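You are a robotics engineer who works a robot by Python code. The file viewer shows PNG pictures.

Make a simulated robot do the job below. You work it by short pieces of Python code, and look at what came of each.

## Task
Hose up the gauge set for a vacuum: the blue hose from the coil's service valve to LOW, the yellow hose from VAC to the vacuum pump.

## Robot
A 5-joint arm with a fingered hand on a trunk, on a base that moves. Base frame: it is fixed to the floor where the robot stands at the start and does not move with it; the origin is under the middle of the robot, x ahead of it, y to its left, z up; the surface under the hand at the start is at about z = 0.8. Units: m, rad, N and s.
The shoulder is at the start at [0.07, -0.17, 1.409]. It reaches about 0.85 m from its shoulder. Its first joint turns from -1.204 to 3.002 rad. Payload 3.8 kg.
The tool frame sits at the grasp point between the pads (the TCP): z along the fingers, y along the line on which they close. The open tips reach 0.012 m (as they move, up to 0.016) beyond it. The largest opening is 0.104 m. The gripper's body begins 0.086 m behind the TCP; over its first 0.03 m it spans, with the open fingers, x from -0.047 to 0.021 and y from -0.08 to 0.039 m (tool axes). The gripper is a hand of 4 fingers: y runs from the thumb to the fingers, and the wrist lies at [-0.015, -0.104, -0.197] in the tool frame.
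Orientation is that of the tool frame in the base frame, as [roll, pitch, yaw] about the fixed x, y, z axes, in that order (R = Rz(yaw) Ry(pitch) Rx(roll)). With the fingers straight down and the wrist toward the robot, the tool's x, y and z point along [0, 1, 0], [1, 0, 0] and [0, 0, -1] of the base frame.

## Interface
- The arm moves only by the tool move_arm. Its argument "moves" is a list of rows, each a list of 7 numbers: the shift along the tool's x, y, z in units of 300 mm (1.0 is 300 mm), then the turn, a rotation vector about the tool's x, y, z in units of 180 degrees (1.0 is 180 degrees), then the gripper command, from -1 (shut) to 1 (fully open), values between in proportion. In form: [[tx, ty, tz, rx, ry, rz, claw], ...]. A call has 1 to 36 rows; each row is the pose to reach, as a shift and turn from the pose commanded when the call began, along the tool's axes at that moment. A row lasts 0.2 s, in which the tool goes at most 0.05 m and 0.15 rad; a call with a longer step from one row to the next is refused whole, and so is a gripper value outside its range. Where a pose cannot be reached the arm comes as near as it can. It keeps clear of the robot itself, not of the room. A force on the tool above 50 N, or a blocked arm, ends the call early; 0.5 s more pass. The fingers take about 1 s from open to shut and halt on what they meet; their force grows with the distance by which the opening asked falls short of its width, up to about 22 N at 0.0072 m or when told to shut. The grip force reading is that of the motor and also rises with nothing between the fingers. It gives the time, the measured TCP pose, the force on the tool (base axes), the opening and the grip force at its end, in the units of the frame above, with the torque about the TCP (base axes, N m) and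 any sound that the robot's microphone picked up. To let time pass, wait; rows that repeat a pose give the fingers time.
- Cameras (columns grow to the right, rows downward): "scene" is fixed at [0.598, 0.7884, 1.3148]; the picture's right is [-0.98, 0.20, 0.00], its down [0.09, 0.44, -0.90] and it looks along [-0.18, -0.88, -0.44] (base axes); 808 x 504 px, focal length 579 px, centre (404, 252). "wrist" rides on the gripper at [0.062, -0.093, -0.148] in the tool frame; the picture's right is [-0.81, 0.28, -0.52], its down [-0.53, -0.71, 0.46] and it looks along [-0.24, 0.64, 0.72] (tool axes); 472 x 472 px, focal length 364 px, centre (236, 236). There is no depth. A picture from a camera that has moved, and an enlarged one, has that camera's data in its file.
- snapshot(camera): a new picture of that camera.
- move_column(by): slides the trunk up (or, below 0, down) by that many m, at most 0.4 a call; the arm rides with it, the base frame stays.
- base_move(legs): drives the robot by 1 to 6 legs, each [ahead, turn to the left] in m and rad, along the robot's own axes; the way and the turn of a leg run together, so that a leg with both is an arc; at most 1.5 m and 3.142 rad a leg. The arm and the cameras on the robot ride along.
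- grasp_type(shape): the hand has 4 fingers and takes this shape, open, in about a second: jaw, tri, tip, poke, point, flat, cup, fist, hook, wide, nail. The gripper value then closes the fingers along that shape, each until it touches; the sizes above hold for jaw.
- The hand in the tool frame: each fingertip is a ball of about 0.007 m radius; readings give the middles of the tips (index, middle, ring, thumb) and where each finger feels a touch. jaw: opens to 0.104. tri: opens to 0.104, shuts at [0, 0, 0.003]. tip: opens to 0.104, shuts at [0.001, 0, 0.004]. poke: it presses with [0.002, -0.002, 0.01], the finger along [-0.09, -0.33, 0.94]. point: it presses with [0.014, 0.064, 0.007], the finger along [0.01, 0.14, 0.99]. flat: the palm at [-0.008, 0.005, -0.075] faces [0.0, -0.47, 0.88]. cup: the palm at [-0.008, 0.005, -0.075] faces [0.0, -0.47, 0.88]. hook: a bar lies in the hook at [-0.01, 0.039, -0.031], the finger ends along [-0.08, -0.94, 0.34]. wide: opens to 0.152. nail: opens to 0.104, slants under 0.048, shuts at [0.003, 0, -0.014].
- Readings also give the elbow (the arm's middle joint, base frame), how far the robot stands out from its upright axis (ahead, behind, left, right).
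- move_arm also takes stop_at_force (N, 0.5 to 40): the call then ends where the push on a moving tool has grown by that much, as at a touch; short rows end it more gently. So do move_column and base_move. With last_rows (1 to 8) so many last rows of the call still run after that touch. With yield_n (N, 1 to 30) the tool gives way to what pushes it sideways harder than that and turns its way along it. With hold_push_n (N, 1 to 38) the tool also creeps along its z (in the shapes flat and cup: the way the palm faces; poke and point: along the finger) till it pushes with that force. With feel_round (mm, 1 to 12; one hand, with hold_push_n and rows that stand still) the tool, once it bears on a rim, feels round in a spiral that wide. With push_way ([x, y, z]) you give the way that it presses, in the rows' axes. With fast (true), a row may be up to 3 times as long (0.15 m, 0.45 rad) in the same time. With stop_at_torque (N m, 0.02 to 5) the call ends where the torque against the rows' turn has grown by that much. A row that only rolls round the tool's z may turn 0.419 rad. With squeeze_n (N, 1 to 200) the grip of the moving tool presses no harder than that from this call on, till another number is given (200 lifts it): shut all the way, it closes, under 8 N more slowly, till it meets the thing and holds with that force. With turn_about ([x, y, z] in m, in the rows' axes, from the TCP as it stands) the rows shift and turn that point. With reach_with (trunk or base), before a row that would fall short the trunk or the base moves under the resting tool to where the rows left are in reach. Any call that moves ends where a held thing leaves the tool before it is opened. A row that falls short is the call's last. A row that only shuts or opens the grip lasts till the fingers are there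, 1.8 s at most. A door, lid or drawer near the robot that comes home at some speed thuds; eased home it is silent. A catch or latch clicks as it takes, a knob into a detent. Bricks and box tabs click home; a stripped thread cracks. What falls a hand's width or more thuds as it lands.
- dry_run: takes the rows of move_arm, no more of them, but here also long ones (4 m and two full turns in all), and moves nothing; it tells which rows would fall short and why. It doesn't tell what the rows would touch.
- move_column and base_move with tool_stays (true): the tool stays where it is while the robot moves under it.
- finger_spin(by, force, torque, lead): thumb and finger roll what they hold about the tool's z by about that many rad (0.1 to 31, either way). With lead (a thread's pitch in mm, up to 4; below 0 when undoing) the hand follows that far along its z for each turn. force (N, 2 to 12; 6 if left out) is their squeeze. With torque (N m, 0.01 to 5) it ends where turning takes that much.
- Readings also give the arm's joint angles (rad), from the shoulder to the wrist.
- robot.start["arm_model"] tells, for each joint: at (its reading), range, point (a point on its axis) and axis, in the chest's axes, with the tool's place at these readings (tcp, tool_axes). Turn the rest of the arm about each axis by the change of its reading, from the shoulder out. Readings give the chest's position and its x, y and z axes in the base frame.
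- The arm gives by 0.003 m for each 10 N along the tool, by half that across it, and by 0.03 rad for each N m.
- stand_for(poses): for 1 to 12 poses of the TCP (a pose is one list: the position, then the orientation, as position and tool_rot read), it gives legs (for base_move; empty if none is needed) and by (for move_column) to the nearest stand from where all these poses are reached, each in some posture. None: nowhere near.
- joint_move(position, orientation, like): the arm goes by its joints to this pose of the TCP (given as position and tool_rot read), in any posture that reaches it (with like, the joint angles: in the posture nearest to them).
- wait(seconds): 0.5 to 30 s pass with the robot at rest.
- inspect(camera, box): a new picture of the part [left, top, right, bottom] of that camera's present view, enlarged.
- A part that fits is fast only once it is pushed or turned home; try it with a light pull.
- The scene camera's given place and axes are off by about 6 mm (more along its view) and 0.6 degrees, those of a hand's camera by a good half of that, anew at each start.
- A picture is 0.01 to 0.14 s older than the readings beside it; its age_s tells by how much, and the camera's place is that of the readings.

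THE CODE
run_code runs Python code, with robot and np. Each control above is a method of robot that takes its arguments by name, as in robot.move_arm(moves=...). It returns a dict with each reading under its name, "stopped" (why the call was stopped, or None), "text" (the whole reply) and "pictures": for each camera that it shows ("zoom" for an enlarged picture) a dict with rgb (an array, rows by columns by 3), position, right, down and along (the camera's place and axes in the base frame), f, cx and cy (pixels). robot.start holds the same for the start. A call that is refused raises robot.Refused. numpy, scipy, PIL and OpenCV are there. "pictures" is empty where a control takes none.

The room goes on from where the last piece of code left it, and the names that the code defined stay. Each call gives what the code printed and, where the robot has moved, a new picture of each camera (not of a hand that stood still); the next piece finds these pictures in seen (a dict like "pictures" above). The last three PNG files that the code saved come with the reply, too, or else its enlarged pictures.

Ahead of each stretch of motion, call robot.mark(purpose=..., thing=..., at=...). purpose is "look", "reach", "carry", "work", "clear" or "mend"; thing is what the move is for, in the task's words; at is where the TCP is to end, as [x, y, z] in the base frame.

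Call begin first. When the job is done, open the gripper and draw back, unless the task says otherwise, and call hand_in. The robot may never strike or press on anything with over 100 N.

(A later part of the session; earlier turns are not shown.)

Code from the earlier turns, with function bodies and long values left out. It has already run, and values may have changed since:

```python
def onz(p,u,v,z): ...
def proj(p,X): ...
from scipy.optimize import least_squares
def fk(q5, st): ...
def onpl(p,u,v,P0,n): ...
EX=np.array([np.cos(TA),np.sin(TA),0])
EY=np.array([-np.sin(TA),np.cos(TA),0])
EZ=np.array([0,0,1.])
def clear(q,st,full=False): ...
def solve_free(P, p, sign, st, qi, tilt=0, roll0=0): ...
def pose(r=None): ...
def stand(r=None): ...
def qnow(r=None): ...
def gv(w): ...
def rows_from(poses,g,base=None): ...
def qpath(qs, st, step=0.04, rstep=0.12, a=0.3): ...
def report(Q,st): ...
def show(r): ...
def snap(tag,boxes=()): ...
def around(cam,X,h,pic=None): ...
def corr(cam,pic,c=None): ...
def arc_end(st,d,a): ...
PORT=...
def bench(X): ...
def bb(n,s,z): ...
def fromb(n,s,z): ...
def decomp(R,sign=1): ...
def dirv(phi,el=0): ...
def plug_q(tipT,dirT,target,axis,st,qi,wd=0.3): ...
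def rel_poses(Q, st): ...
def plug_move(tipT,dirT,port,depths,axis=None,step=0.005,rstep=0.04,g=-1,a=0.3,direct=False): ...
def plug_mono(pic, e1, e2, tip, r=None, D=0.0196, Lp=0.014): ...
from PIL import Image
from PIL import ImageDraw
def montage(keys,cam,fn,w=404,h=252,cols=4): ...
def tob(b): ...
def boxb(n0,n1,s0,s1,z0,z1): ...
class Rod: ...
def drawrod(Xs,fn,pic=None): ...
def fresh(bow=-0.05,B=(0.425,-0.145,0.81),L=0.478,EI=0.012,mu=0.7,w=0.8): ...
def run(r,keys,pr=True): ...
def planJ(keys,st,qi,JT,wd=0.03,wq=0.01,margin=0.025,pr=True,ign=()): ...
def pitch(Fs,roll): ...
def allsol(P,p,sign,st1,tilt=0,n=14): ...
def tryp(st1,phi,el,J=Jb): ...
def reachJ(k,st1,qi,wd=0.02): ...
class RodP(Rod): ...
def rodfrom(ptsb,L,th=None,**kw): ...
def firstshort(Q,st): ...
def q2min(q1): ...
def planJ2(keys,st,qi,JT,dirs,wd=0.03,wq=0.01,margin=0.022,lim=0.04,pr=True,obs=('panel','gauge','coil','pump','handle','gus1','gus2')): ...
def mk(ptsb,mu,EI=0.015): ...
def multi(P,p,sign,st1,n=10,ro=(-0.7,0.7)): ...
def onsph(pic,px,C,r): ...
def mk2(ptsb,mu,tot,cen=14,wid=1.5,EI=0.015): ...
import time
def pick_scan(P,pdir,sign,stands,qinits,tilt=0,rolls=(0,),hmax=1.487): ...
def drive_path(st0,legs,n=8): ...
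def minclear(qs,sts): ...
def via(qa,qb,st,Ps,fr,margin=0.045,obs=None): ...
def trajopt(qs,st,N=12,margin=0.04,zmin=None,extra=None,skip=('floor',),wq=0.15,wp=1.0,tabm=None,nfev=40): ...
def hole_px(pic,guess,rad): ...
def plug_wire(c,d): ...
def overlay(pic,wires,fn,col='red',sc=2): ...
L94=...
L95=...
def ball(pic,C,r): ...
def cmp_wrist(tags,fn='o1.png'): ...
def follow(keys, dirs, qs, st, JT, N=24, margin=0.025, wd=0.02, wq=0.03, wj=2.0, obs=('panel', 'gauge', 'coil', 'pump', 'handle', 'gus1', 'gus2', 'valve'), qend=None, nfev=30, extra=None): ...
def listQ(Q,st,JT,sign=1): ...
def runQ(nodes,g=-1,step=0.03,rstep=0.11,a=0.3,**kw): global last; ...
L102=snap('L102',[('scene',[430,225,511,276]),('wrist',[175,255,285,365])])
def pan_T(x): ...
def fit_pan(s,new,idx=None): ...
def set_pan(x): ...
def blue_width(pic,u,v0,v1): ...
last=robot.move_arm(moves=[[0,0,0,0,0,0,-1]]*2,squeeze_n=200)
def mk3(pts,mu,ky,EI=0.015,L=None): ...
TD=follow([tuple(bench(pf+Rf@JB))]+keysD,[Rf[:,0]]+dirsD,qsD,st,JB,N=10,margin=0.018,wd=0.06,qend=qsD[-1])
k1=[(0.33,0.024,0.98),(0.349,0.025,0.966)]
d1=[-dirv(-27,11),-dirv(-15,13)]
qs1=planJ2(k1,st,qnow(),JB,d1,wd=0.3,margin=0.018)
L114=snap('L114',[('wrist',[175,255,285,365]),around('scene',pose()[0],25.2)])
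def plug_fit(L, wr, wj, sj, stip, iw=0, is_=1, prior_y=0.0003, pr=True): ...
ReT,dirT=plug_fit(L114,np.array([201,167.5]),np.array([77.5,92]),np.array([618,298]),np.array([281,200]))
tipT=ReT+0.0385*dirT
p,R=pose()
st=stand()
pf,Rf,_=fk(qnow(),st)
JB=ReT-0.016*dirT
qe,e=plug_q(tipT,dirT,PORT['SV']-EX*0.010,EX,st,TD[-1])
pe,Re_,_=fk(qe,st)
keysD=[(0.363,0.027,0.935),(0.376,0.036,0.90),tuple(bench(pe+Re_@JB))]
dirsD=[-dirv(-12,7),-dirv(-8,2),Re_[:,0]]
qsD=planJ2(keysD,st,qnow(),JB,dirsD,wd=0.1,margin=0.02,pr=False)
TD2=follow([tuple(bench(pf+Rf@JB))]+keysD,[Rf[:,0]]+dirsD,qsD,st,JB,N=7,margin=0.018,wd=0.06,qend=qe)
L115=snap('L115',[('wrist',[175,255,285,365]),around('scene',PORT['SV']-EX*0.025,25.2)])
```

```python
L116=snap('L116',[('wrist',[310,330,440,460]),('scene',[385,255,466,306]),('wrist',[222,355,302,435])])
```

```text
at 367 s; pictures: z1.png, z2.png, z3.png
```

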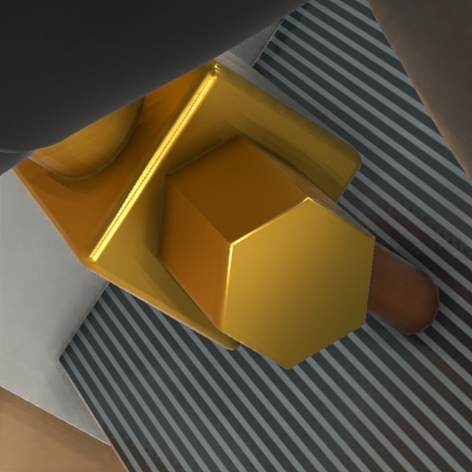

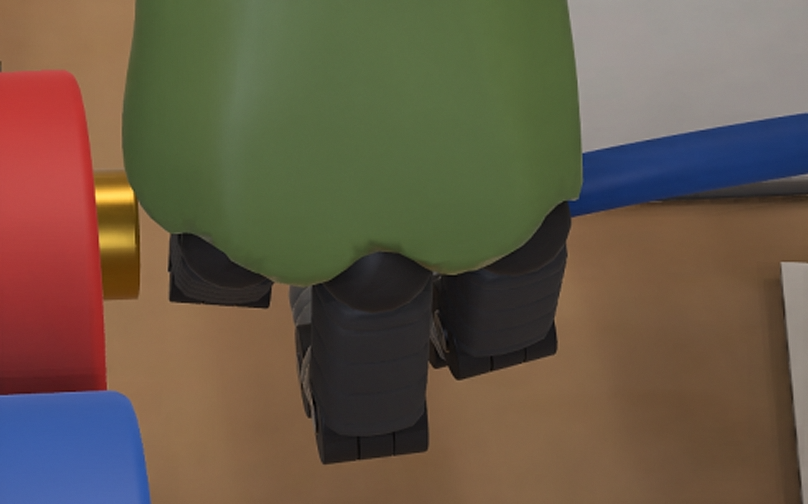

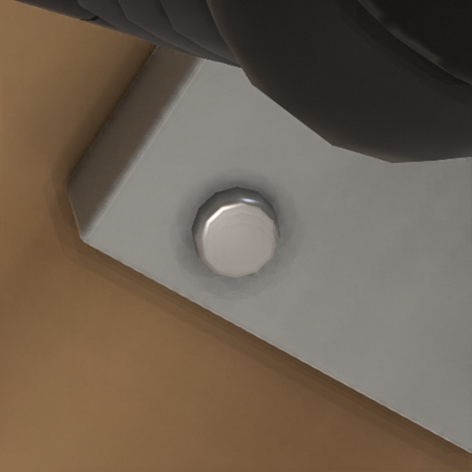

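```python
def plug_from_wrist(L,wr,wj,ReT0,dirT0,iw=0):
    # small change of the plug in the hand: keep z of the rear and the pitch unless the picture demands otherwise
    w=corr('w',L['z'][iw]);p,R=pose(L['r']);kw=0.18/w['f']
    def f(x):
        d=np.array([-1,x[3],x[4]]);d/=np.linalg.norm(d);X=lambda a:p+R@(x[:3]+a*d)
        return np.r_[(proj(w,X(0))-wr)*kw/1e-4,(proj(w,X(-0.0161))-wj)*kw/1e-4,(x[:3]-ReT0)/np.array([2e-3,5e-4,5e-4]),(d[1:]-dirT0[1:])/0.02]
    x=least_squares(f,np.r_[ReT0,dirT0[1:]],x_scale=[1e-3]*3+[0.02]*2).x;d=np.array([-1,x[3],x[4]]);d/=np.linalg.norm(d);return x[:3],d
ReT2,dirT2=plug_from_wrist(L115,np.array([(164+254)/2,(240+106)/2]),np.array([(55+120)/2,(148+51)/2]),ReT,dirT);tipT2=ReT2+0.0385*dirT2
print(ReT2.round(4),dirT2.round(3),tipT2.round(4))
p,R=pose();w=corr('w',L116['z'][0]);s=corr('s',L116['z'][1])
print('by readings: tip-port',(bench(p+R@tipT2-PORT['SV'])*1e3).round(1),'dir',bench(R@dirT2).round(3))
for nm,px,z in [('cap',(298.2,283.7),0.904),('top',(227.3,210.6),0.8865),('f+',(218,62),0.8865),('f-',(88,264),0.8865),('r+',(364,158),0.8865),('r-',(236,351),0.8865)]:
    print(nm,bench(onz(w,*px,z)).round(4))
print('port',bench(PORT['SV']).round(4),'tip',bench(p+R@tipT2).round(4))
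J=p+R@(ReT2-0.0161*dirT2);print('scene: joint',proj(s,J),'tip',proj(s,p+R@tipT2),'port',proj(s,PORT['SV']),'axis at tip',proj(s,PORT['SV']-EX*0.011),0.9/s['f'])
z=L116['z'][1];E=np.array([(u,)+blue_width(z,u,90,230) for u in range(590,800,20)],float);cf=np.polyfit(E[:,0],(E[:,1]+E[:,2])/2,2);print(E[:3],[ (u,round(np.polyval(cf,u),1)) for u in (520,540,560,580)])
```

```text
[ 0.0119  0.0005 -0.0005] [-0.999 -0.029 -0.028] [-0.0266 -0.0006 -0.0016]
by readings: tip-port [-10.8  -2.1   1. ] dir [ 1.   -0.   -0.01]
cap [0.4802 0.0466 0.904 ]
top [0.4814 0.0466 0.8865]
f+ [0.468  0.0625 0.8865]
f- [0.4685 0.0312 0.8865]
r+ [0.4944 0.0621 0.8865]
r- [0.4945 0.031  0.8865]
port [0.448  0.0471 0.8705] tip [0.4372 0.045  0.8715]
scene: joint [540.566  200.1048] tip [202.876  219.3793] port [136.8315 234.4233] axis at tip [205.3787 231.0762] 0.0001572189710891781
[[590. 152. 213.]
 [610. 148. 209.]
 [630. 144. 205.]] [(520, np.float64(197.6)), (540, np.float64(193.1)), (560, np.float64(188.8)), (580, np.float64(184.6))]
at 367 s; pictures: none, as the robot has not moved
```

```python
st=stand();p,R=pose();tipT,dirT=tipT2,dirT2
tgt=p+R@tipT+EX*0.0075+EY*0.0017-EZ*0.0025
q,e=plug_q(tipT,dirT,tgt,EX,st,qnow());print(q,e,clear(q,st,True))
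robot.mark(purpose='work',thing='blue hose onto the service valve',at=[float(v) for v in PORT['SV']-EX*0.012])
ok=runQ([q],step=0.005,rstep=0.04)
L117=snap('L117',[('wrist',[175,255,285,365]),('scene',[385,255,466,306]),('wrist',[300,320,430,450])])
```

```text
[ 0.277   0.049   1.1088 -1.4795 -0.8432] 2.3199257336363593e-09 {'panel': (0.03, 17), 'coil': (0.057, 6), 'table': (0.055, 10), 'valve': (0.022, 13), 'coilbase': (0.049, 10)}
2 rows; end [0.421  0.002  0.8688] [ 0.28  0.05  1.11 -1.48 -0.84] {'panel': (0.029, 17), 'table': (0.055, 10), 'valve': (0.022, 13), 'coilbase': (0.049, 10), 'coil': (0.057, 6)}
every row is in reach
{'t': 368.3, 'stopped': None, 'position': [0.4209, 0.0037, 0.8682], 'tool_rot': [-2.397, -0.042, 3.044], 'force': [-0.7, -1.2, -0.1], 'moment': [-0.01, 0.03, -0.01], 'gripper_width': 0.0013, 'gripper_force': 22.2, 'joint angles': [0.284, 0.049, 0.0, 1.1, 0.0, -1.482, -0.843], 'chest position': [-0.0375, -0.07, 1.4831], 'robot x, y, heading': [-0.0393, -0.0682, 0.645]}
fingertips: [[0.0073, 0.0069, 0.0029], [-0.0086, -0.0014, -0.0002], [-0.0252, -0.0042, -0.0661], [0.0016, 0.0009, -0.0006]]
touch: [[0.0083, 0.0129, -0.0173], [-0.0042, 0.0133, -0.0174], -, [0.0033, -0.0029, -0.0197]]
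joints allow a turn about the tool's z of: [0.0, 0.0]
at 368 s; pictures: scene, wrist, z1.png, z2.png, z3.png
```

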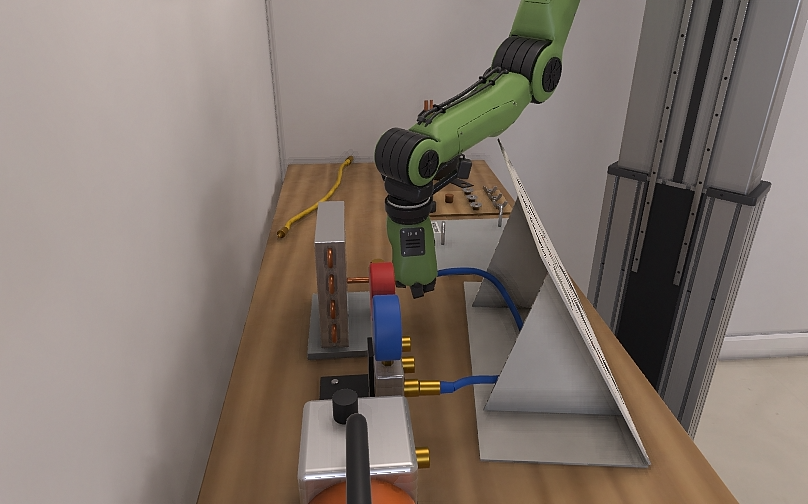

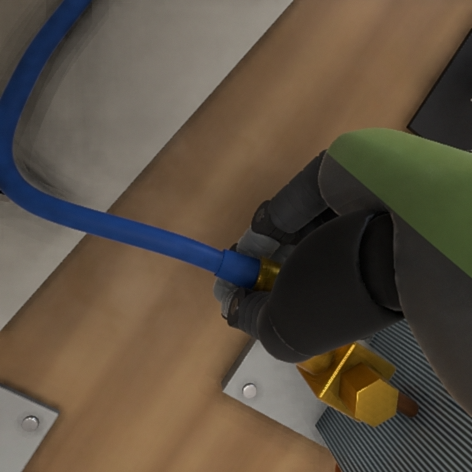

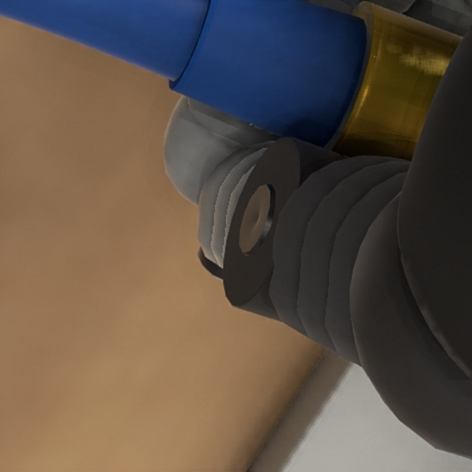

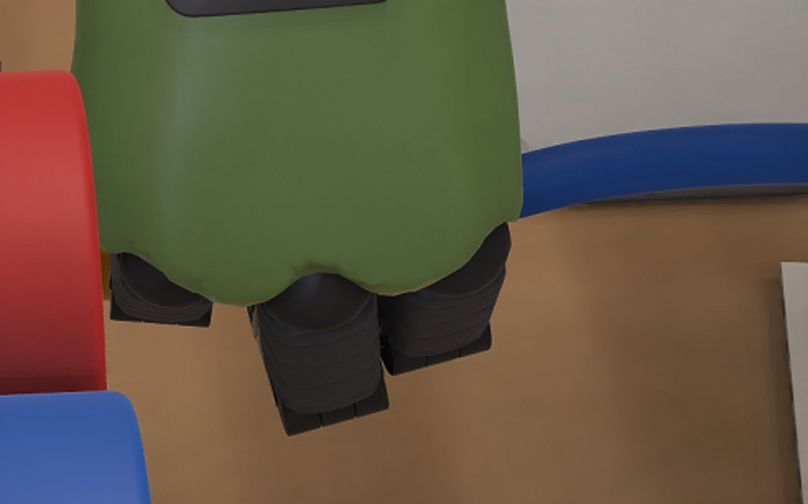

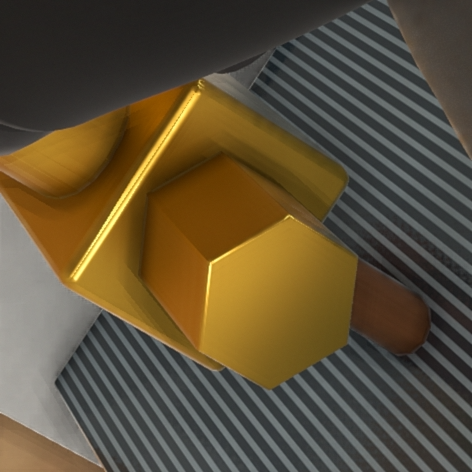

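```python
L118=snap('L118',[('wrist',[207,230,286,309])])
Image.fromarray(L118['z'][0]['rgb']).resize((944,944),Image.LANCZOS).save('o1.png')
g_=lambda a:(255*(a/255.)**0.55).astype(np.uint8)
Image.fromarray(g_(L118['z'][0]['rgb'])).resize((944,944),Image.LANCZOS).save('o1.png')
Image.fromarray(g_(L114['z'][0]['rgb'])).crop((20,10,340,330)).resize((944,944),Image.LANCZOS).save('o2.png')
```

```text
at 368 s; pictures: z1.png, o1.png, o2.png
```

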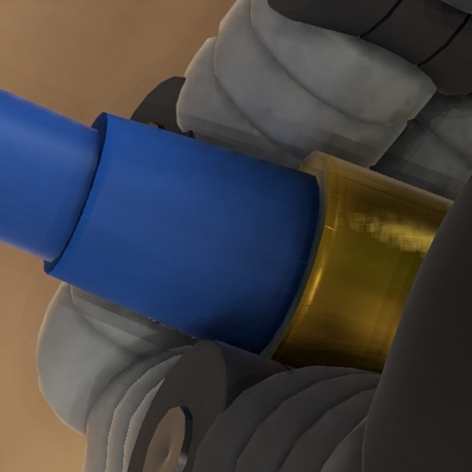

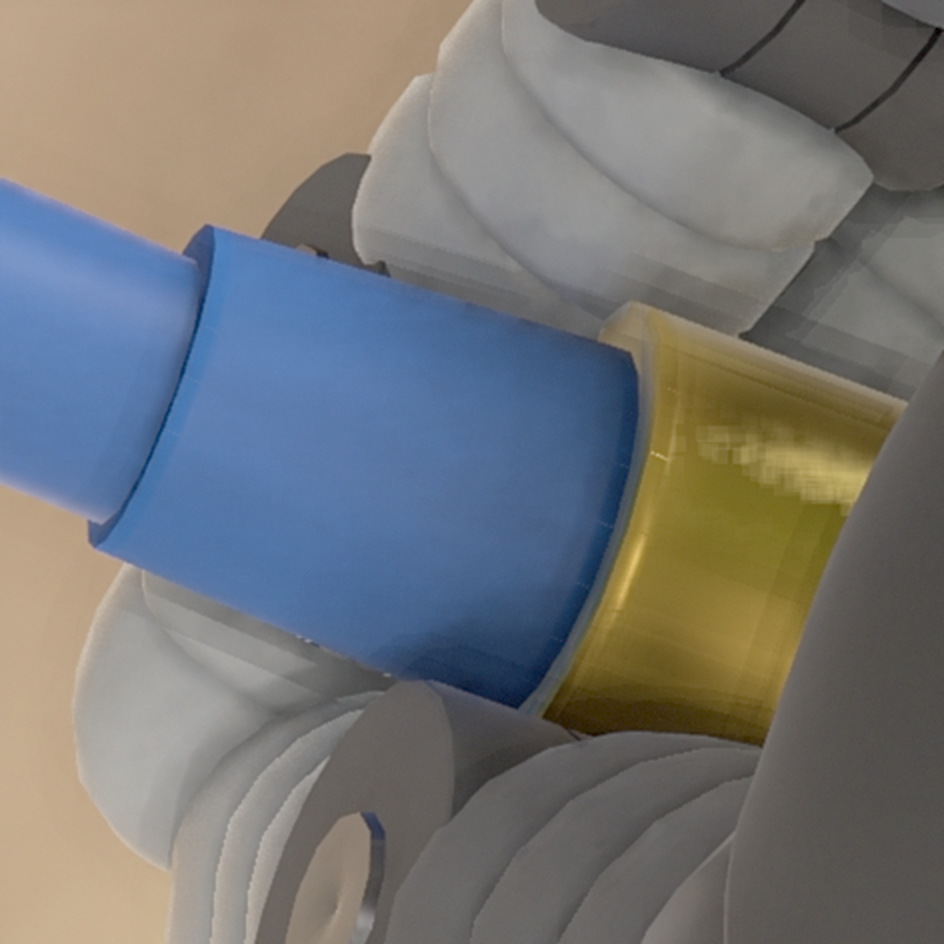

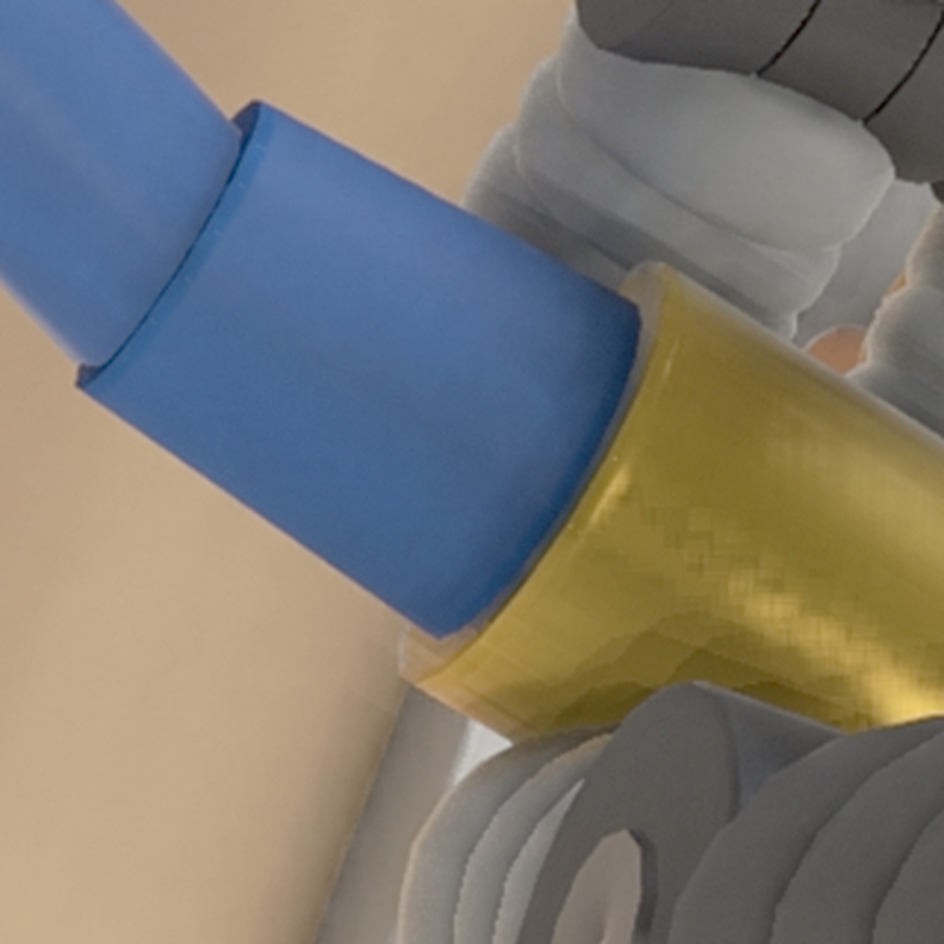

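```python
from scipy.ndimage import map_coordinates,gaussian_filter
def projn(pic,X):
    r=np.atleast_2d(X)-np.array(pic['position']);z=r@pic['along'];return np.c_[pic['cx']+pic['f']*(r@pic['right'])/z,pic['cy']+pic['f']*(r@pic['down'])/z]
def curves(pic,Re,d,dim,rng_):
    r0,r1,Ls,Rn=dim;C=np.array(pic['position']);out={}
    def basis(c):
        v=C-c;v=v-(v@d)*d;D=np.linalg.norm(v);v/=D;u=np.cross(d,v)
        if u@pic['down']>0: u=-u
        return v,u,D
    v,u,D=basis(Re);J=Re-Ls*d
    def arc(c,r,a):
        th=np.radians(np.linspace(*a,14))[:,None];return projn(pic,c+r*(np.cos(th)*v+np.sin(th)*u))
    def sil(ca,ra,cb,rb,sg,t):
        k=(rb-ra)/np.linalg.norm(cb-ca);cs=(ra+k*((C-ca)@d))/D;sn=sg*np.sqrt(1-cs*cs);e=cs*v+sn*u;t=np.linspace(*t,10)[:,None]
        return projn(pic,(ca+ra*e)*(1-t)+(cb+rb*e)*t)
    out['jun']=arc(Re,r1,rng_['jun']);out['rim']=arc(J,r0,rng_['rim']);out['up']=sil(J,r0,Re,r1,1,rng_['up']);out['lo']=sil(J,r0,Re,r1,-1,rng_['lo']);out['nut']=sil(Re,Rn,Re+0.0245*d,Rn,1,rng_['nut'])
    return out
def edge_pts(pic,cv,half=7):
    im=gaussian_filter(pic['rgb'].astype(float),(0.7,0.7,0));S=im.sum(2)+12;blue=(im[...,2]-im[...,0])/S;lum=np.log(S);out={}
    for k,c in cv.items():
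        t=np.gradient(c,axis=0);t/=np.linalg.norm(t,axis=1)[:,None];n=np.c_[-t[:,1],t[:,0]];o=np.arange(-half,half+.01,0.25);pts=[]
        for ci,ni,ti in zip(c,n,t):
            ch=lum if k=='rim' else blue
            pr=np.mean([map_coordinates(ch,[ci[1]-0.5+o*ni[1]+a*ti[1],ci[0]-0.5+o*ni[0]+a*ti[0]],order=1) for a in(-2,-1,0,1,2)],0)
            i=np.argmax(np.abs(np.gradient(pr))) if k!='rim' else np.argmin(pr)
            pts.append(ci+o[i]*ni)
        out[k]=(np.array(pts),n)
    return out
def edge_fit(L,Re0,d0,dim0,rng_,free,iw=0,its=(12,6,4),prior=None,fn=None):
    w=corr('w',L['z'][iw]);p,R=pose(L['r']);x0=np.r_[Re0,d0[1]/abs(d0[0]),d0[2]/abs(d0[0]),dim0];sg=np.sign(d0[0]);x=x0.copy();free=list(free)
    def un(x):
        d=np.array([sg,x[3],x[4]]);d/=np.linalg.norm(d);return p+R@x[:3],R@d,x[5:]
    for half in its:
        E=edge_pts(w,curves(w,*un(x),rng_),half)
        def f(y):
            z=x.copy();z[free]=y;cv=curves(w,*un(z),rng_)
            r=np.concatenate([((cv[k]-E[k][0])*E[k][1]).sum(1) for k in cv])
            return r if prior is None else np.r_[r,prior(z)]
        r=least_squares(f,x[free],x_scale=np.array([1e-3]*3+[0.02]*2+[1e-3]*4)[free],loss='soft_l1',f_scale=0.7);x[free]=r.x
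    cov=np.linalg.pinv(r.jac.T@r.jac)*np.median(np.abs(r.fun))**2*2.2
    d=np.array([sg,x[3],x[4]]);d/=np.linalg.norm(d);print('rear',x[:3].round(4),'dir',d.round(3),'dim',x[5:].round(5),'rms',np.median(np.abs(r.fun)).round(2),'sd',np.sqrt(np.diag(cov)).round(4))
    if fn:
        im=Image.fromarray(g_(w['rgb'])).resize((944,944),Image.LANCZOS);dr=ImageDraw.Draw(im)
        for k,c in curves(w,*un(x),rng_).items():
            dr.line([tuple(a*2) for a in c],fill='red')
            for e in E[k][0]: dr.ellipse([e[0]*2-2,e[1]*2-2,e[0]*2+2,e[1]*2+2],outline='lime')
        im.save(fn)
    return x[:3],d,x[5:]
RG=dict(jun=(-70,78),rim=(-70,75),up=(0.1,0.9),lo=(0.1,0.85),nut=(0.12,0.75))
Re114=np.array([0.0121,0.0006,-0.001]);d114=np.array([-0.9985,-0.04,-0.037])
_,_,DIM=edge_fit(L114,Re114,d114,[0.006,0.0073,0.0161,0.0087],RG,[0,1,3,5,6,7,8],fn='o1.png')
print('all pose free:');edge_fit(L114,Re114,d114,DIM,RG,range(5));edge_fit(L115,ReT2,dirT2,DIM,RG,range(5));0
```

```text
rear [ 0.012   0.0005 -0.001 ] dir [-0.998 -0.041 -0.037] dim [0.0061 0.0072 0.0166 0.0086] rms 0.27 sd [0.    0.    0.002 0.    0.    0.    0.   ]
all pose free:
rear [ 0.0123  0.0005 -0.001 ] dir [-1.    -0.018 -0.004] dim [0.0061 0.0072 0.0166 0.0086] rms 0.3 sd [0.0001 0.0001 0.0002 0.0043 0.0063]
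rear [ 0.0122 -0.0001 -0.001 ] dir [-0.998  0.021  0.058] dim [0.0061 0.0072 0.0166 0.0086] rms 0.26 sd [0.0001 0.0001 0.0001 0.0026 0.004 ]
at 368 s; pictures: o1.png
```

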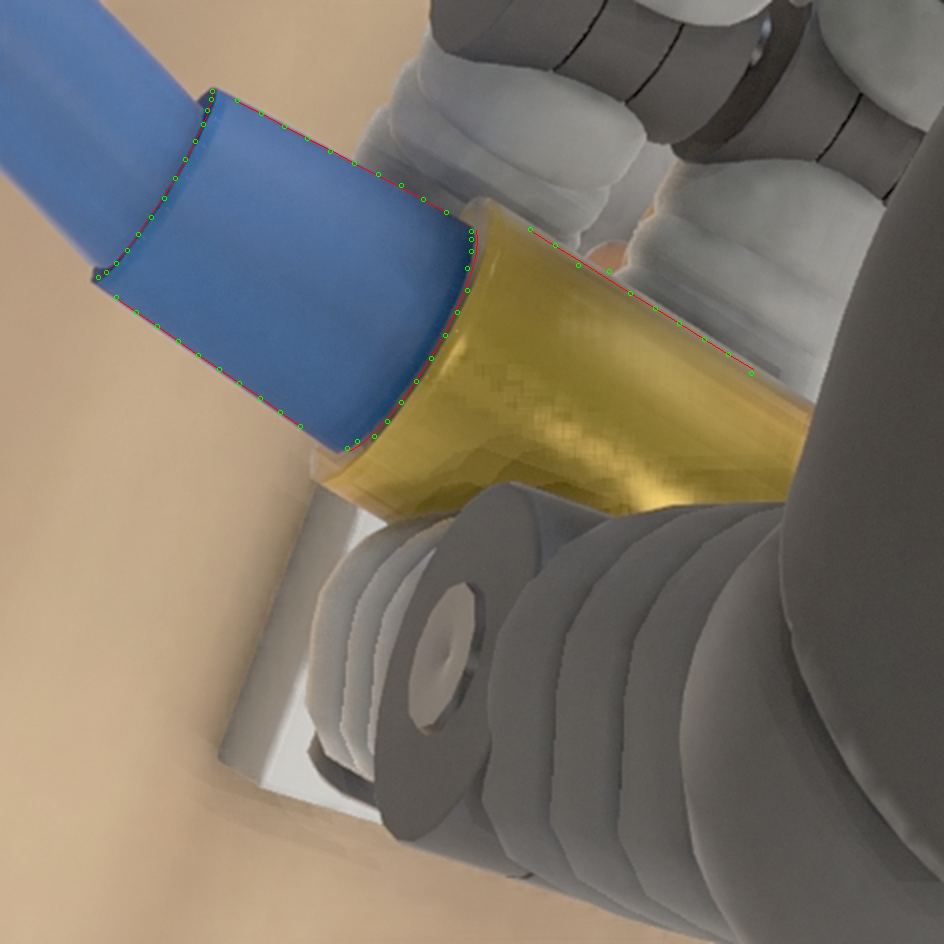

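```python
_curves=curves
def curves(pic,Re,d,dim,rng_):
    o=_curves(pic,Re,d,dim,{**dict(rim=(-70,75),nut=(0.1,0.7)),**rng_});return {k:v for k,v in o.items() if k in rng_}
RG2=dict(jun=(-78,80),up=(0.1,0.9),lo=(0.1,0.85),nut=(0.12,0.75))
_,_,DIM2=edge_fit(L114,Re114,d114,DIM,RG2,[0,1,3,5,6,8])
print('L114 (-.04,-.037)');edge_fit(L114,Re114,d114,DIM2,RG2,range(5))
print('L115');edge_fit(L115,ReT2,dirT2,DIM2,RG2,range(5))
print('L102 (.003,-.07)');edge_fit(L102,np.array([0.011,-0.002,0.002]),np.array([-0.997,0.003,-0.07]),DIM2,RG2,range(5),iw=1)
p_,R_=pose(L94['r']);print('L94',R_.T@dirv(-99.3,-19.5));edge_fit(L94,R_.T@(fromb(0.282,-0.0995,0.8215)-p_),R_.T@dirv(-99.3,-19.5),DIM2,RG2,range(5))
p_,R_=pose(L95['r']);print('L95',R_.T@dirv(-99.3,-19.5));edge_fit(L95,np.array([0.0112,-0.0019,0.005]),R_.T@dirv(-99.3,-19.5),DIM2,RG2,range(5))
w=corr('w',L118['z'][0]);p,R=pose()
Re0=R.T@(onpl(w,280,268,p+R[:,2]*-0.0185,R[:,2])-p);J0=R.T@(onpl(w,76,193,p+R[:,2]*-0.0185,R[:,2])-p);print(Re0,J0)
d0=(Re0-J0)/np.linalg.norm(Re0-J0)
RG3=dict(jun=(-58,80),up=(0.1,0.9),lo=(0.1,0.65),nut=(0.08,0.42))
print('now');Re3,d3,_=edge_fit(L118,Re0,d0,DIM2,RG3,range(5),its=(16,8,5),fn='o1.png')
```

```text
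rear [ 0.012   0.0005 -0.001 ] dir [-0.998 -0.043 -0.037] dim [0.0061 0.0072 0.0166 0.0087] rms 0.42 sd [0.0001 0.     0.0042 0.     0.     0.0001]
L114 (-.04,-.037)
rear [ 0.0123  0.0009 -0.0005] dir [-0.999  0.007  0.031] dim [0.0061 0.0072 0.0166 0.0087] rms 0.32 sd [0.0001 0.0002 0.0002 0.007  0.0097]
L115
rear [ 0.0122 -0.0001 -0.0011] dir [-0.999  0.014  0.048] dim [0.0061 0.0072 0.0166 0.0087] rms 0.24 sd [0.0001 0.0001 0.0002 0.0054 0.0076]
L102 (.003,-.07)
rear [ 0.0118 -0.0016  0.0024] dir [-0.998  0.06   0.001] dim [0.0061 0.0072 0.0166 0.0087] rms 0.32 sd [0.0001 0.0002 0.0003 0.0054 0.0083]
L94 [-0.991  -0.1338  0.0098]
rear [0.0124 0.0067 0.0225] dir [-0.994 -0.106  0.033] dim [0.0061 0.0072 0.0166 0.0087] rms 0.3 sd [0.0001 0.0002 0.0004 0.0065 0.0093]
L95 [-0.9906 -0.1363  0.012 ]
rear [ 0.011  -0.0013  0.0051] dir [-0.994 -0.105  0.042] dim [0.0061 0.0072 0.0166 0.0087] rms 0.27 sd [0.0001 0.0002 0.0003 0.0059 0.0081]
[ 0.0074  0.0053 -0.0185] [ 0.0246  0.0012 -0.0185]
now
rear [ 0.0095  0.0026 -0.0222] dir [-0.976  0.138 -0.166] dim [0.0061 0.0072 0.0166 0.0087] rms 0.67 sd [0.0002 0.0003 0.0004 0.0122 0.0156]
at 368 s; pictures: o1.png
```

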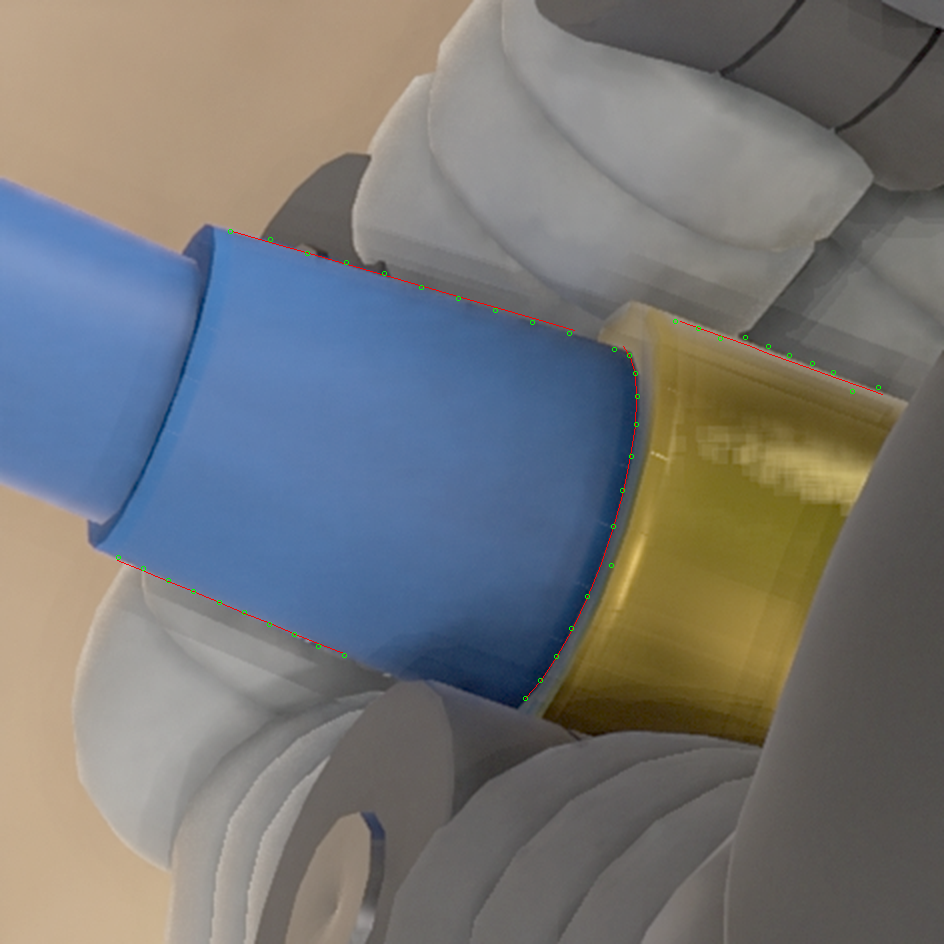

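```python
def hose_line(z,us,v0,v1):
    E=np.array([(u,)+blue_width(z,u,v0,v1) for u in us],float);return np.polyfit(E[:,0],(E[:,1]+E[:,2])/2,2),E
cf,E=hose_line(L117['z'][1],range(530,700,15),90,235);print(E[:2],[(u,round(np.polyval(cf,u),1)) for u in (480,500,520)])
w=corr('w',L118['z'][0]);s=corr('s',L117['z'][1]);p,R=pose();tch=np.array([t for t in last['touch'] if t is not None])
# axis line in the wrist picture from the edge fit
Re3w=projn(w,p+R@Re3)[0];J3w=projn(w,p+R@(Re3-0.0161*d3))[0];print(Re3w,J3w)
def f(x):
    d=np.array([-1,x[3],x[4]]);d/=np.linalg.norm(d);X=lambda a:p+R@(x[:3]+a*d);kw=0.16/w['f'];ks=0.9/s['f']
    js=projn(s,X(-0.0161))[0]+x[5:7]/ks
    a=(J3w-Re3w)/np.linalg.norm(J3w-Re3w);nrm=np.array([-a[1],a[0]])
    rt=[np.linalg.norm(np.cross(t-x[:3],d))-0.0085 for t in tch]
    return np.r_[(projn(w,X(0))[0]-Re3w)*kw/1.5e-4,(projn(w,X(-0.0161))[0]-J3w)@nrm*kw/1.5e-4,(js[1]-np.polyval(cf,js[0]))*ks/5e-4,(x[5:7]-[0.0019,-0.001])/0.001,np.array(rt)/0.0008,(d[2]+0.215)/0.04,(x[2]+0.0215)/0.002]
r=least_squares(f,np.r_[Re3,0.1,-0.2,0.002,-0.001],x_scale=[1e-3]*3+[0.02]*2+[1e-3]*2);x=r.x;print(x.round(4),r.fun.round(1))
ReT=x[:3];dirT=np.array([-1,x[3],x[4]]);dirT/=np.linalg.norm(dirT);tipT=ReT+0.0385*dirT;print(tipT,dirT)
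print('tip-port',(bench(p+R@tipT-PORT['SV'])*1e3).round(1),'dir',bench(R@dirT).round(3))
w2=corr('w',L117['z'][2])
cap=np.mean([(289,216),(357,260),(349,344),(272,388),(201,346),(210,263)],0);print('cap',bench(onz(w2,*cap,0.904)).round(4))
st=stand()
for dd in (-0.005,0,0.008,0.014):
    q,e=plug_q(tipT,dirT,PORT['SV']+EX*dd,EX,st,qnow());print(dd,q.round(3),round(e,5),decomp(fk(q,st)[1],-1),clear(q,st,True))
```

```text
[[530. 152. 215.]
 [545. 148. 211.]] [(480, np.float64(197.6)), (500, np.float64(191.5)), (520, np.float64(185.9))]
[275.7417 263.4616] [ 71.5888 192.076 ]
[ 0.0084  0.0046 -0.0197  0.1259 -0.2005  0.0017 -0.0015] [ 0.1 -0.2 -0.1  0.3 -0.2 -0.5  0.2  0.2 -0.5  0.5  0.9]
[-0.0291  0.0093 -0.0272] [-0.9731  0.1225 -0.1951]
tip-port [-0.1 24.4 10.2] dir [0.974 0.226 0.02 ]
cap [0.4796 0.0467 0.904 ]
-0.005 [ 0.295  0.069  1.033 -1.497 -0.623] 0.0 {'phi': np.float64(-18.9), 'tilt': np.float64(-2.5), 'roll': np.float64(47.0)} {'panel': (0.031, 16), 'coil': (0.049, 2), 'table': (0.043, 10), 'valve': (0.007, 8), 'coilbase': (0.037, 10)}
0 [ 0.312  0.074  1.007 -1.491 -0.625] 0.0 {'phi': np.float64(-18.9), 'tilt': np.float64(-2.4), 'roll': np.float64(47.3)} {'panel': (0.034, 16), 'coil': (0.045, 2), 'table': (0.043, 10), 'valve': (0.003, 13), 'coilbase': (0.034, 10)}
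0.008 [ 0.339  0.081  0.963 -1.479 -0.63 ] 0.0 {'phi': np.float64(-19.0), 'tilt': np.float64(-2.3), 'roll': np.float64(47.7)} {'panel': (0.039, 16), 'coil': (0.037, 2), 'table': (0.043, 10), 'valve': (-0.005, 13), 'coilbase': (0.031, 10)}
0.014 [ 0.361  0.086  0.928 -1.468 -0.634] 0.0 {'phi': np.float64(-19.0), 'tilt': np.float64(-2.3), 'roll': np.float64(47.9)} {'panel': (0.043, 16), 'coil': (0.031, 2), 'table': (0.043, 10), 'valve': (-0.007, 13), 'coilbase': (0.03, 10)}
at 368 s; pictures: none, as the robot has not moved
```

```python
t0=time.time();st=stand()
cands=[]
for legs_ in ([(0,0.22)],[(0,0.33)],[(-0.06,0.3)],[(-0.10,0.3)],[(-0.13,0.38)],[(-0.10,0.2)]):
    s3=st[:3]
    for d_,a_ in legs_: s3=arc_end(s3,d_,a_)
    st_=np.r_[s3,1.483];print(legs_,st_.round(3),np.degrees(s3[2]).round())
    for P,ph in ((fromb(0.405,0.0,0.812),-10),(fromb(0.405,-0.02,0.812),-20),(fromb(0.39,-0.03,0.812),-10),(fromb(0.405,-0.02,0.812),5)):
        q,ro,e=solve_free(P,dirv(ph),1,st_,np.array([0.2,0.3,0.9,-1.5,2.6]),0,0.2)
        print('    pick',bench(P).round(3),ph,q.round(2),round(np.degrees(ro)),round(e,4),{k:v for k,v in clear(q,st_,True).items() if v[0]<0.035 and k!='table'})
    for dd in (0.04,0.0125):
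        q,ro,e=solve_free(PORT['SV']-EX*dd,EX,1,st_,q,0,0.2);print('    SV',dd,q.round(2),round(np.degrees(ro)),round(e,4),{k:v for k,v in clear(q,st_,True).items() if v[0]<0.035})
```

```text
[(0, 0.22)] [-0.038 -0.07   0.867  1.483] 50.0
    pick [0.405 0.    0.812] -10 [-0.01  0.23  1.22 -1.58  2.57] 12 0.0 {'panel': (-0.007, 17), 'coil': (0.033, 4)}
    pick [ 0.405 -0.02   0.812] -20 [ 0.07  0.23  1.08 -1.68  2.71] 4 0.0 {'panel': (-0.001, 17), 'coil': (0.017, 4)}
    pick [ 0.39  -0.03   0.812] -10 [-0.09  0.24  1.29 -1.6   2.59] 10 0.0 {'panel': (-0.014, 18)}
    pick [ 0.405 -0.02   0.812] 5 [-0.12  0.27  1.33 -1.48  2.35] 15 0.0 {'panel': (-0.007, 18)}
    SV 0.04 [-0.    0.21  1.45 -1.75  2.51] 16 0.0 {'panel': (0.016, 17)}
    SV 0.0125 [ 0.07  0.24  1.35 -1.75  2.48] 14 0.0 {'panel': (0.027, 17), 'valve': (0.021, 12)}
[(0, 0.33)] [-0.038 -0.07   0.977  1.483] 56.0
    pick [0.405 0.    0.812] -10 [ 0.01  0.27  1.12 -1.67  2.65] 3 0.0 {'panel': (-0.005, 17), 'coil': (0.03, 4)}
    pick [ 0.405 -0.02   0.812] -20 [ 0.15  0.27  0.86 -1.74  2.76] -7 0.0 {'panel': (0.005, 17), 'coil': (0.009, 4), 'valve': (0.027, 5)}
    pick [ 0.39  -0.03   0.812] -10 [-0.07  0.27  1.2  -1.69  2.66] 1 0.0 {'panel': (-0.012, 17)}
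    pick [ 0.405 -0.02   0.812] 5 [-0.15  0.31  1.32 -1.54  2.45] 9 0.0 {'panel': (-0.009, 18)}
    SV 0.04 [ 0.01  0.26  1.39 -1.85  2.59] 7 0.0 {'panel': (0.016, 18)}
    SV 0.0125 [ 0.08  0.29  1.28 -1.83  2.55] 5 0.0 {'panel': (0.029, 17), 'valve': (0.023, 12)}
[(-0.06, 0.3)] [-0.079 -0.113  0.947  1.483] 54.0
    pick [0.405 0.    0.812] -10 [ 0.18  0.26  0.94 -1.56  2.59] 9 0.0 {'panel': (-0.003, 18), 'coil': (0.032, 4)}
    pick [ 0.405 -0.02   0.812] -20 [ 0.3   0.26  0.71 -1.61  2.71] 1 0.0 {'panel': (0.009, 17), 'coil': (0.014, 4)}
    pick [ 0.39  -0.03   0.812] -10 [ 0.09  0.27  1.04 -1.61  2.6 ] 6 0.0 {'panel': (-0.013, 18)}
    pick [ 0.405 -0.02   0.812] 5 [ 0.03  0.29  1.14 -1.49  2.37] 12 0.0 {'panel': (-0.01, 18)}
    SV 0.04 [ 0.17  0.25  1.21 -1.75  2.53] 12 0.0 {'panel': (0.02, 18)}
    SV 0.0125 [ 0.25  0.28  1.08 -1.72  2.5 ] 11 0.0 {'panel': (0.034, 17), 'valve': (0.022, 12)}
[(-0.1, 0.3)] [-0.107 -0.141  0.947  1.483] 54.0
    pick [0.405 0.    0.812] -10 [ 0.32  0.26  0.75 -1.47  2.56] 11 0.0 {'panel': (0.001, 18), 'coil': (0.032, 4)}
    pick [ 0.405 -0.02   0.812] -20 [ 0.44  0.26  0.5  -1.48  2.69] 4 0.0 {'panel': (0.016, 18), 'coil': (0.017, 4)}
    pick [ 0.39  -0.03   0.812] -10 [ 0.21  0.27  0.89 -1.55  2.58] 8 0.0 {'panel': (-0.011, 18)}
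    pick [ 0.405 -0.02   0.812] 5 [ 0.16  0.29  0.98 -1.44  2.34] 14 0.0 {'panel': (-0.009, 18)}
    SV 0.04 [ 0.3   0.25  1.04 -1.68  2.51] 14 0.0 {'panel': (0.024, 18)}
    SV 0.0125 [ 0.38  0.28  0.89 -1.62  2.47] 13 0.0 {'valve': (0.022, 12)}
[(-0.13, 0.38)] [-0.124 -0.166  1.027  1.483] 59.0
    pick [0.405 0.    0.812] -10 [ 0.46  0.29  0.46 -1.38  2.58] 8 0.0 {'panel': (0.008, 18), 'coil': (0.031, 4)}
    pick [ 0.405 -0.02   0.812] -20 [ 0.66  0.31  0.03 -1.22  2.69] 5 0.0046 {'panel': (0.03, 19), 'coil': (0.021, 4)}
    pick [ 0.39  -0.03   0.812] -10 [ 0.34  0.3   0.65 -1.51  2.6 ] 5 0.0 {'panel': (-0.007, 18)}
    pick [ 0.405 -0.02   0.812] 5 [ 0.24  0.32  0.83 -1.42  2.38] 11 0.0 {'panel': (-0.008, 18)}
    SV 0.04 [ 0.4   0.29  0.84 -1.65  2.53] 10 0.0 {'panel': (0.027, 19)}
    SV 0.0125 [ 0.49  0.32  0.66 -1.56  2.49] 10 0.0 {'valve': (0.022, 12)}
[(-0.1, 0.2)] [-0.111 -0.138  0.847  1.483] 49.0
    pick [0.405 0.    0.812] -10 [ 0.31  0.21  0.82 -1.41  2.5 ] 17 0.0 {'panel': (-0.001, 18)}
    pick [ 0.405 -0.02   0.812] -20 [ 0.37  0.22  0.68 -1.46  2.64] 12 0.0 {'panel': (0.009, 18), 'coil': (0.023, 4)}
    pick [ 0.39  -0.03   0.812] -10 [ 0.21  0.23  0.95 -1.48  2.51] 15 0.0 {'panel': (-0.011, 18)}
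    pick [ 0.405 -0.02   0.812] 5 [ 0.19  0.25  0.98 -1.38  2.26] 19 0.0 {'panel': (-0.004, 18)}
    SV 0.04 [ 0.3   0.2   1.07 -1.6   2.44] 20 0.0 {'panel': (0.024, 18)}
    SV 0.0125 [ 0.39  0.22  0.93 -1.56  2.41] 19 0.0 {'valve': (0.021, 12)}
at 368 s; pictures: none, as the robot has not moved
```

```python
st=stand();p,R=pose();pf,Rf,_=fk(qnow(),st);JB=ReT-0.0161*dirT;print(bench(pf+Rf@JB),bench(pf+Rf@tipT))
k1=[(0.381,0.052,0.889),(0.371,0.026,0.903)];d1=[-dirv(-12,2),-dirv(-24,4)]
qs1=planJ2(k1,st,qnow(),JB,d1,wd=0.3,margin=0.018)
for q in qpath(qs1,st,step=0.012): pp,rr_,_=fk(q,st);print(bench(pp+rr_@tipT).round(3),bench(rr_@dirT).round(2))
```

```text
[0.3958 0.0581 0.8809] [0.449  0.0704 0.8819]
(0.381, 0.052, 0.889) [ 0.17  0.05  1.31 -1.5  -0.72] J [0.382 0.052 0.889] {'phi': 168.0, 'tilt': -1.4, 'roll': 39.8} {'panel': (0.018, 4), 'valve': (0.022, 13)}
(0.371, 0.026, 0.903) [ 0.11  0.09  1.42 -1.61 -0.51] J [0.372 0.026 0.903] {'phi': 155.7, 'tilt': -2.3, 'roll': 43.3} {'panel': (0.018, 3), 'valve': (0.023, 13)}
[0.445 0.067 0.885] [0.98 0.2  0.05]
[0.437 0.06  0.892] [0.99 0.13 0.09]
[0.432 0.05  0.899] [0.99 0.05 0.1 ]
[0.429 0.038 0.903] [ 0.99 -0.01  0.1 ]
[0.427 0.026 0.907] [ 0.99 -0.07  0.1 ]
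[0.427 0.02  0.909] [ 0.99 -0.1   0.1 ]
at 368 s; pictures: none, as the robot has not moved
```

```python
robot.mark(purpose='mend',thing='blue hose, free end',at=[float(v) for v in fk(qs1[-1],st)[0]])
ok=runQ(qs1[1:],step=0.012,rstep=0.08,hold=True)
L119=snap('L119',[('wrist',[200,225,310,335])])
```

```text
7 rows; end [ 0.3899 -0.0342  0.894 ] [ 0.11  0.09  1.42 -1.61 -0.51] {'panel': (0.014, 4), 'coil': (0.06, 6), 'table': (0.058, 10), 'valve': (0.021, 13), 'coilbase': (0.052, 10)}
every row is in reach
{'t': 370.8, 'stopped': None, 'position': [0.3914, -0.0339, 0.8912], 'tool_rot': [-2.388, 0.044, 2.722], 'force': [-0.9, 0.9, 0.4], 'moment': [-0.03, -0.03, 0.02], 'gripper_width': 0.0, 'gripper_force': 21.5, 'joint angles': [0.11, 0.091, 0.0, 1.414, 0.0, -1.597, -0.513], 'chest position': [-0.0375, -0.0697, 1.4831], 'robot x, y, heading': [-0.0393, -0.0682, 0.645]}
mean force: [-0.18, -0.16, 0.04]
fingertips: [[0.0112, 0.0034, 0.0028], [-0.0089, -0.002, 0.0], [-0.0252, -0.0042, -0.0661], [0.0017, 0.0015, -0.0003]]
touch: [[0.0113, 0.0111, -0.019], [-0.0084, 0.0138, -0.0199], [-0.0292, 0.0108, -0.0317], [0.0032, -0.0031, -0.021]]
joints allow a turn about the tool's z of: [0.0, 0.0]
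at 371 s; pictures: scene, wrist, z1.png
```

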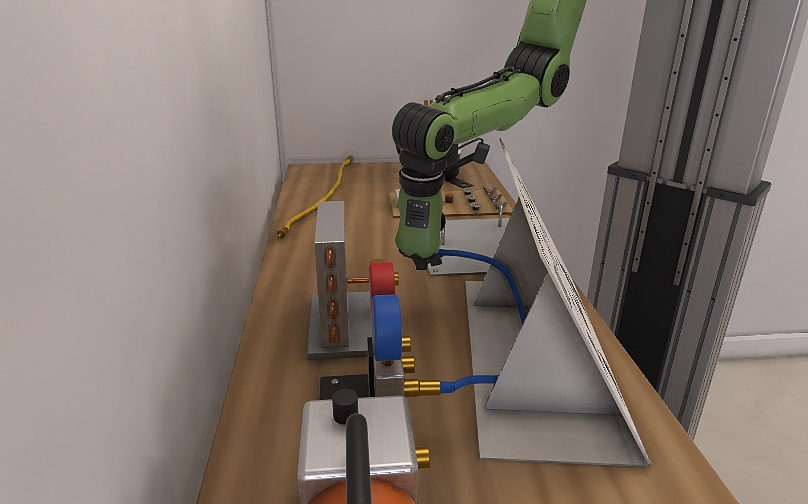

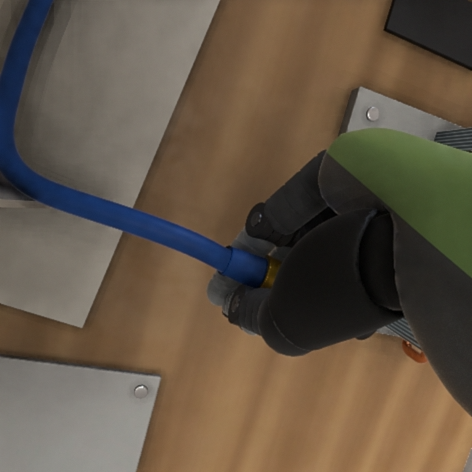

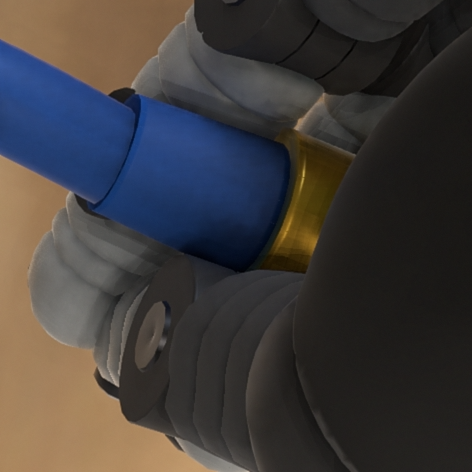

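```python
s=corr('s',L119['s']);xp=fit_pan(s,[(480.7,458.2),(648.7,465.3),(484.3,408.5)],[0,1,2]);set_pan(xp+np.r_[(EX*0.004)[:2],0])
st=stand();pf,Rf,_=fk(qnow(),st)
q,ro,e=solve_free(pf+Rf@np.array([-0.004,0.004,-0.022]),dirv(-20,5),-1,st,qnow(),0,0.7);print(q,e,clear(q,st,True))
Q=np.vstack([qnow(),qpath([qnow(),q],st,step=0.012,rstep=0.06)]);report(Q,st)
rows=rows_from(rel_poses(Q,st),[gv(0.03)]+[gv(0.038)]*(len(Q)-1));t=robot.dry_run(moves=rows)['text'].split('\n')[0];print(t)
if 'every row' in t:
    last=robot.move_arm(moves=rows);show(last)
    L120=snap('L120',[('wrist',[160,240,300,380]),around('scene',pose()[0],35)])
```

```text
shift (n,s) mm [-14.7 -40.6] turn deg -3.9 res [ 0.3 -0.3 -0.1  0.2 -0.3  0.2]
gusset feet [array([0.327, 0.03 , 0.804]), array([0.363, 0.278, 0.804])] top corner [ 0.283 -0.051  1.064]
[ 0.0818  0.0804  1.5138 -1.5593 -0.5789] 6.030346350222023e-13 {'panel': (0.014, 3), 'valve': (0.023, 13)}
4 rows; end [ 0.4022 -0.0187  0.9055] [ 0.08  0.08  1.51 -1.56 -0.58] {'panel': (0.014, 3), 'valve': (0.021, 13)}
every row is in reach
{'t': 373.0, 'stopped': None, 'position': [0.3998, -0.0179, 0.9068], 'tool_rot': [-2.482, 0.084, 2.799], 'force': [-0.3, 0.2, -0.3], 'moment': [0.01, 0.01, 0.01], 'gripper_width': 0.0377, 'gripper_force': 0.1, 'joint angles': [0.079, 0.079, 0.0, 1.52, 0.0, -1.566, -0.583], 'chest position': [-0.0377, -0.0699, 1.4831], 'robot x, y, heading': [-0.0393, -0.0682, 0.645]}
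fingertips: [[0.0091, 0.0259, 0.0046], [-0.009, 0.0262, 0.0045], [-0.0252, -0.0069, -0.0547], [0.0004, -0.0273, 0.0027]]
joints allow a turn about the tool's z of: [0.0, 0.0]
at 373 s; pictures: scene, wrist, z1.png, z2.png
```

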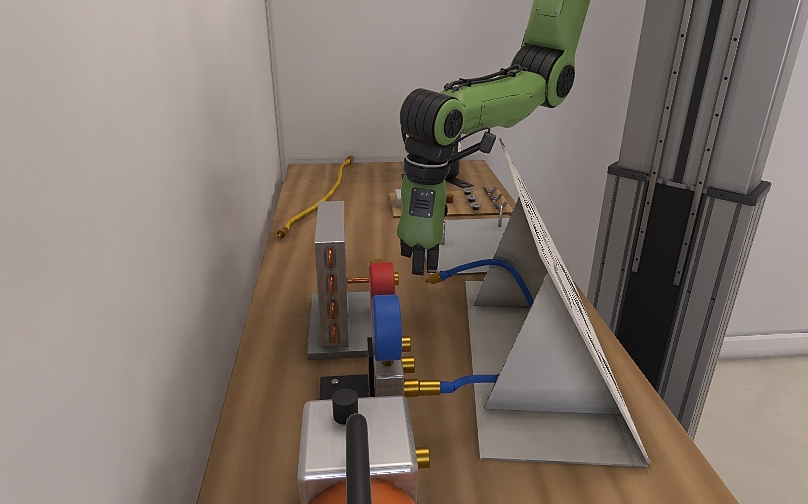

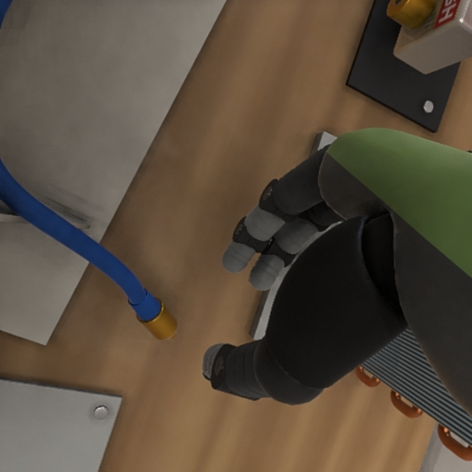

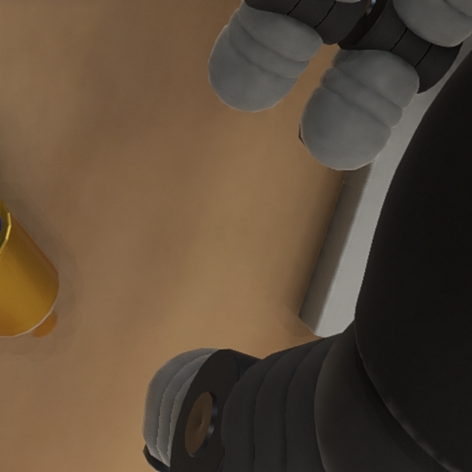

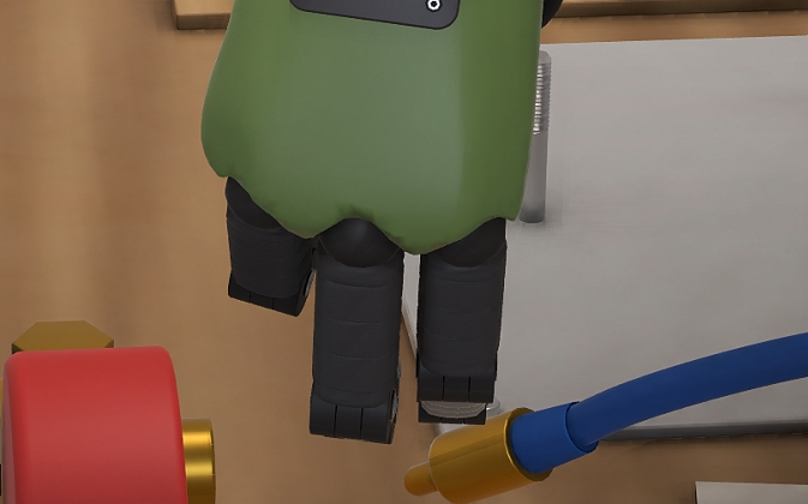

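```python
L121=snap('L121',[('wrist',[110,270,200,360]),('scene',[400,250,481,301]),('scene',[420,230,620,400])])
```

```text
at 373 s; pictures: z1.png, z2.png, z3.png
```

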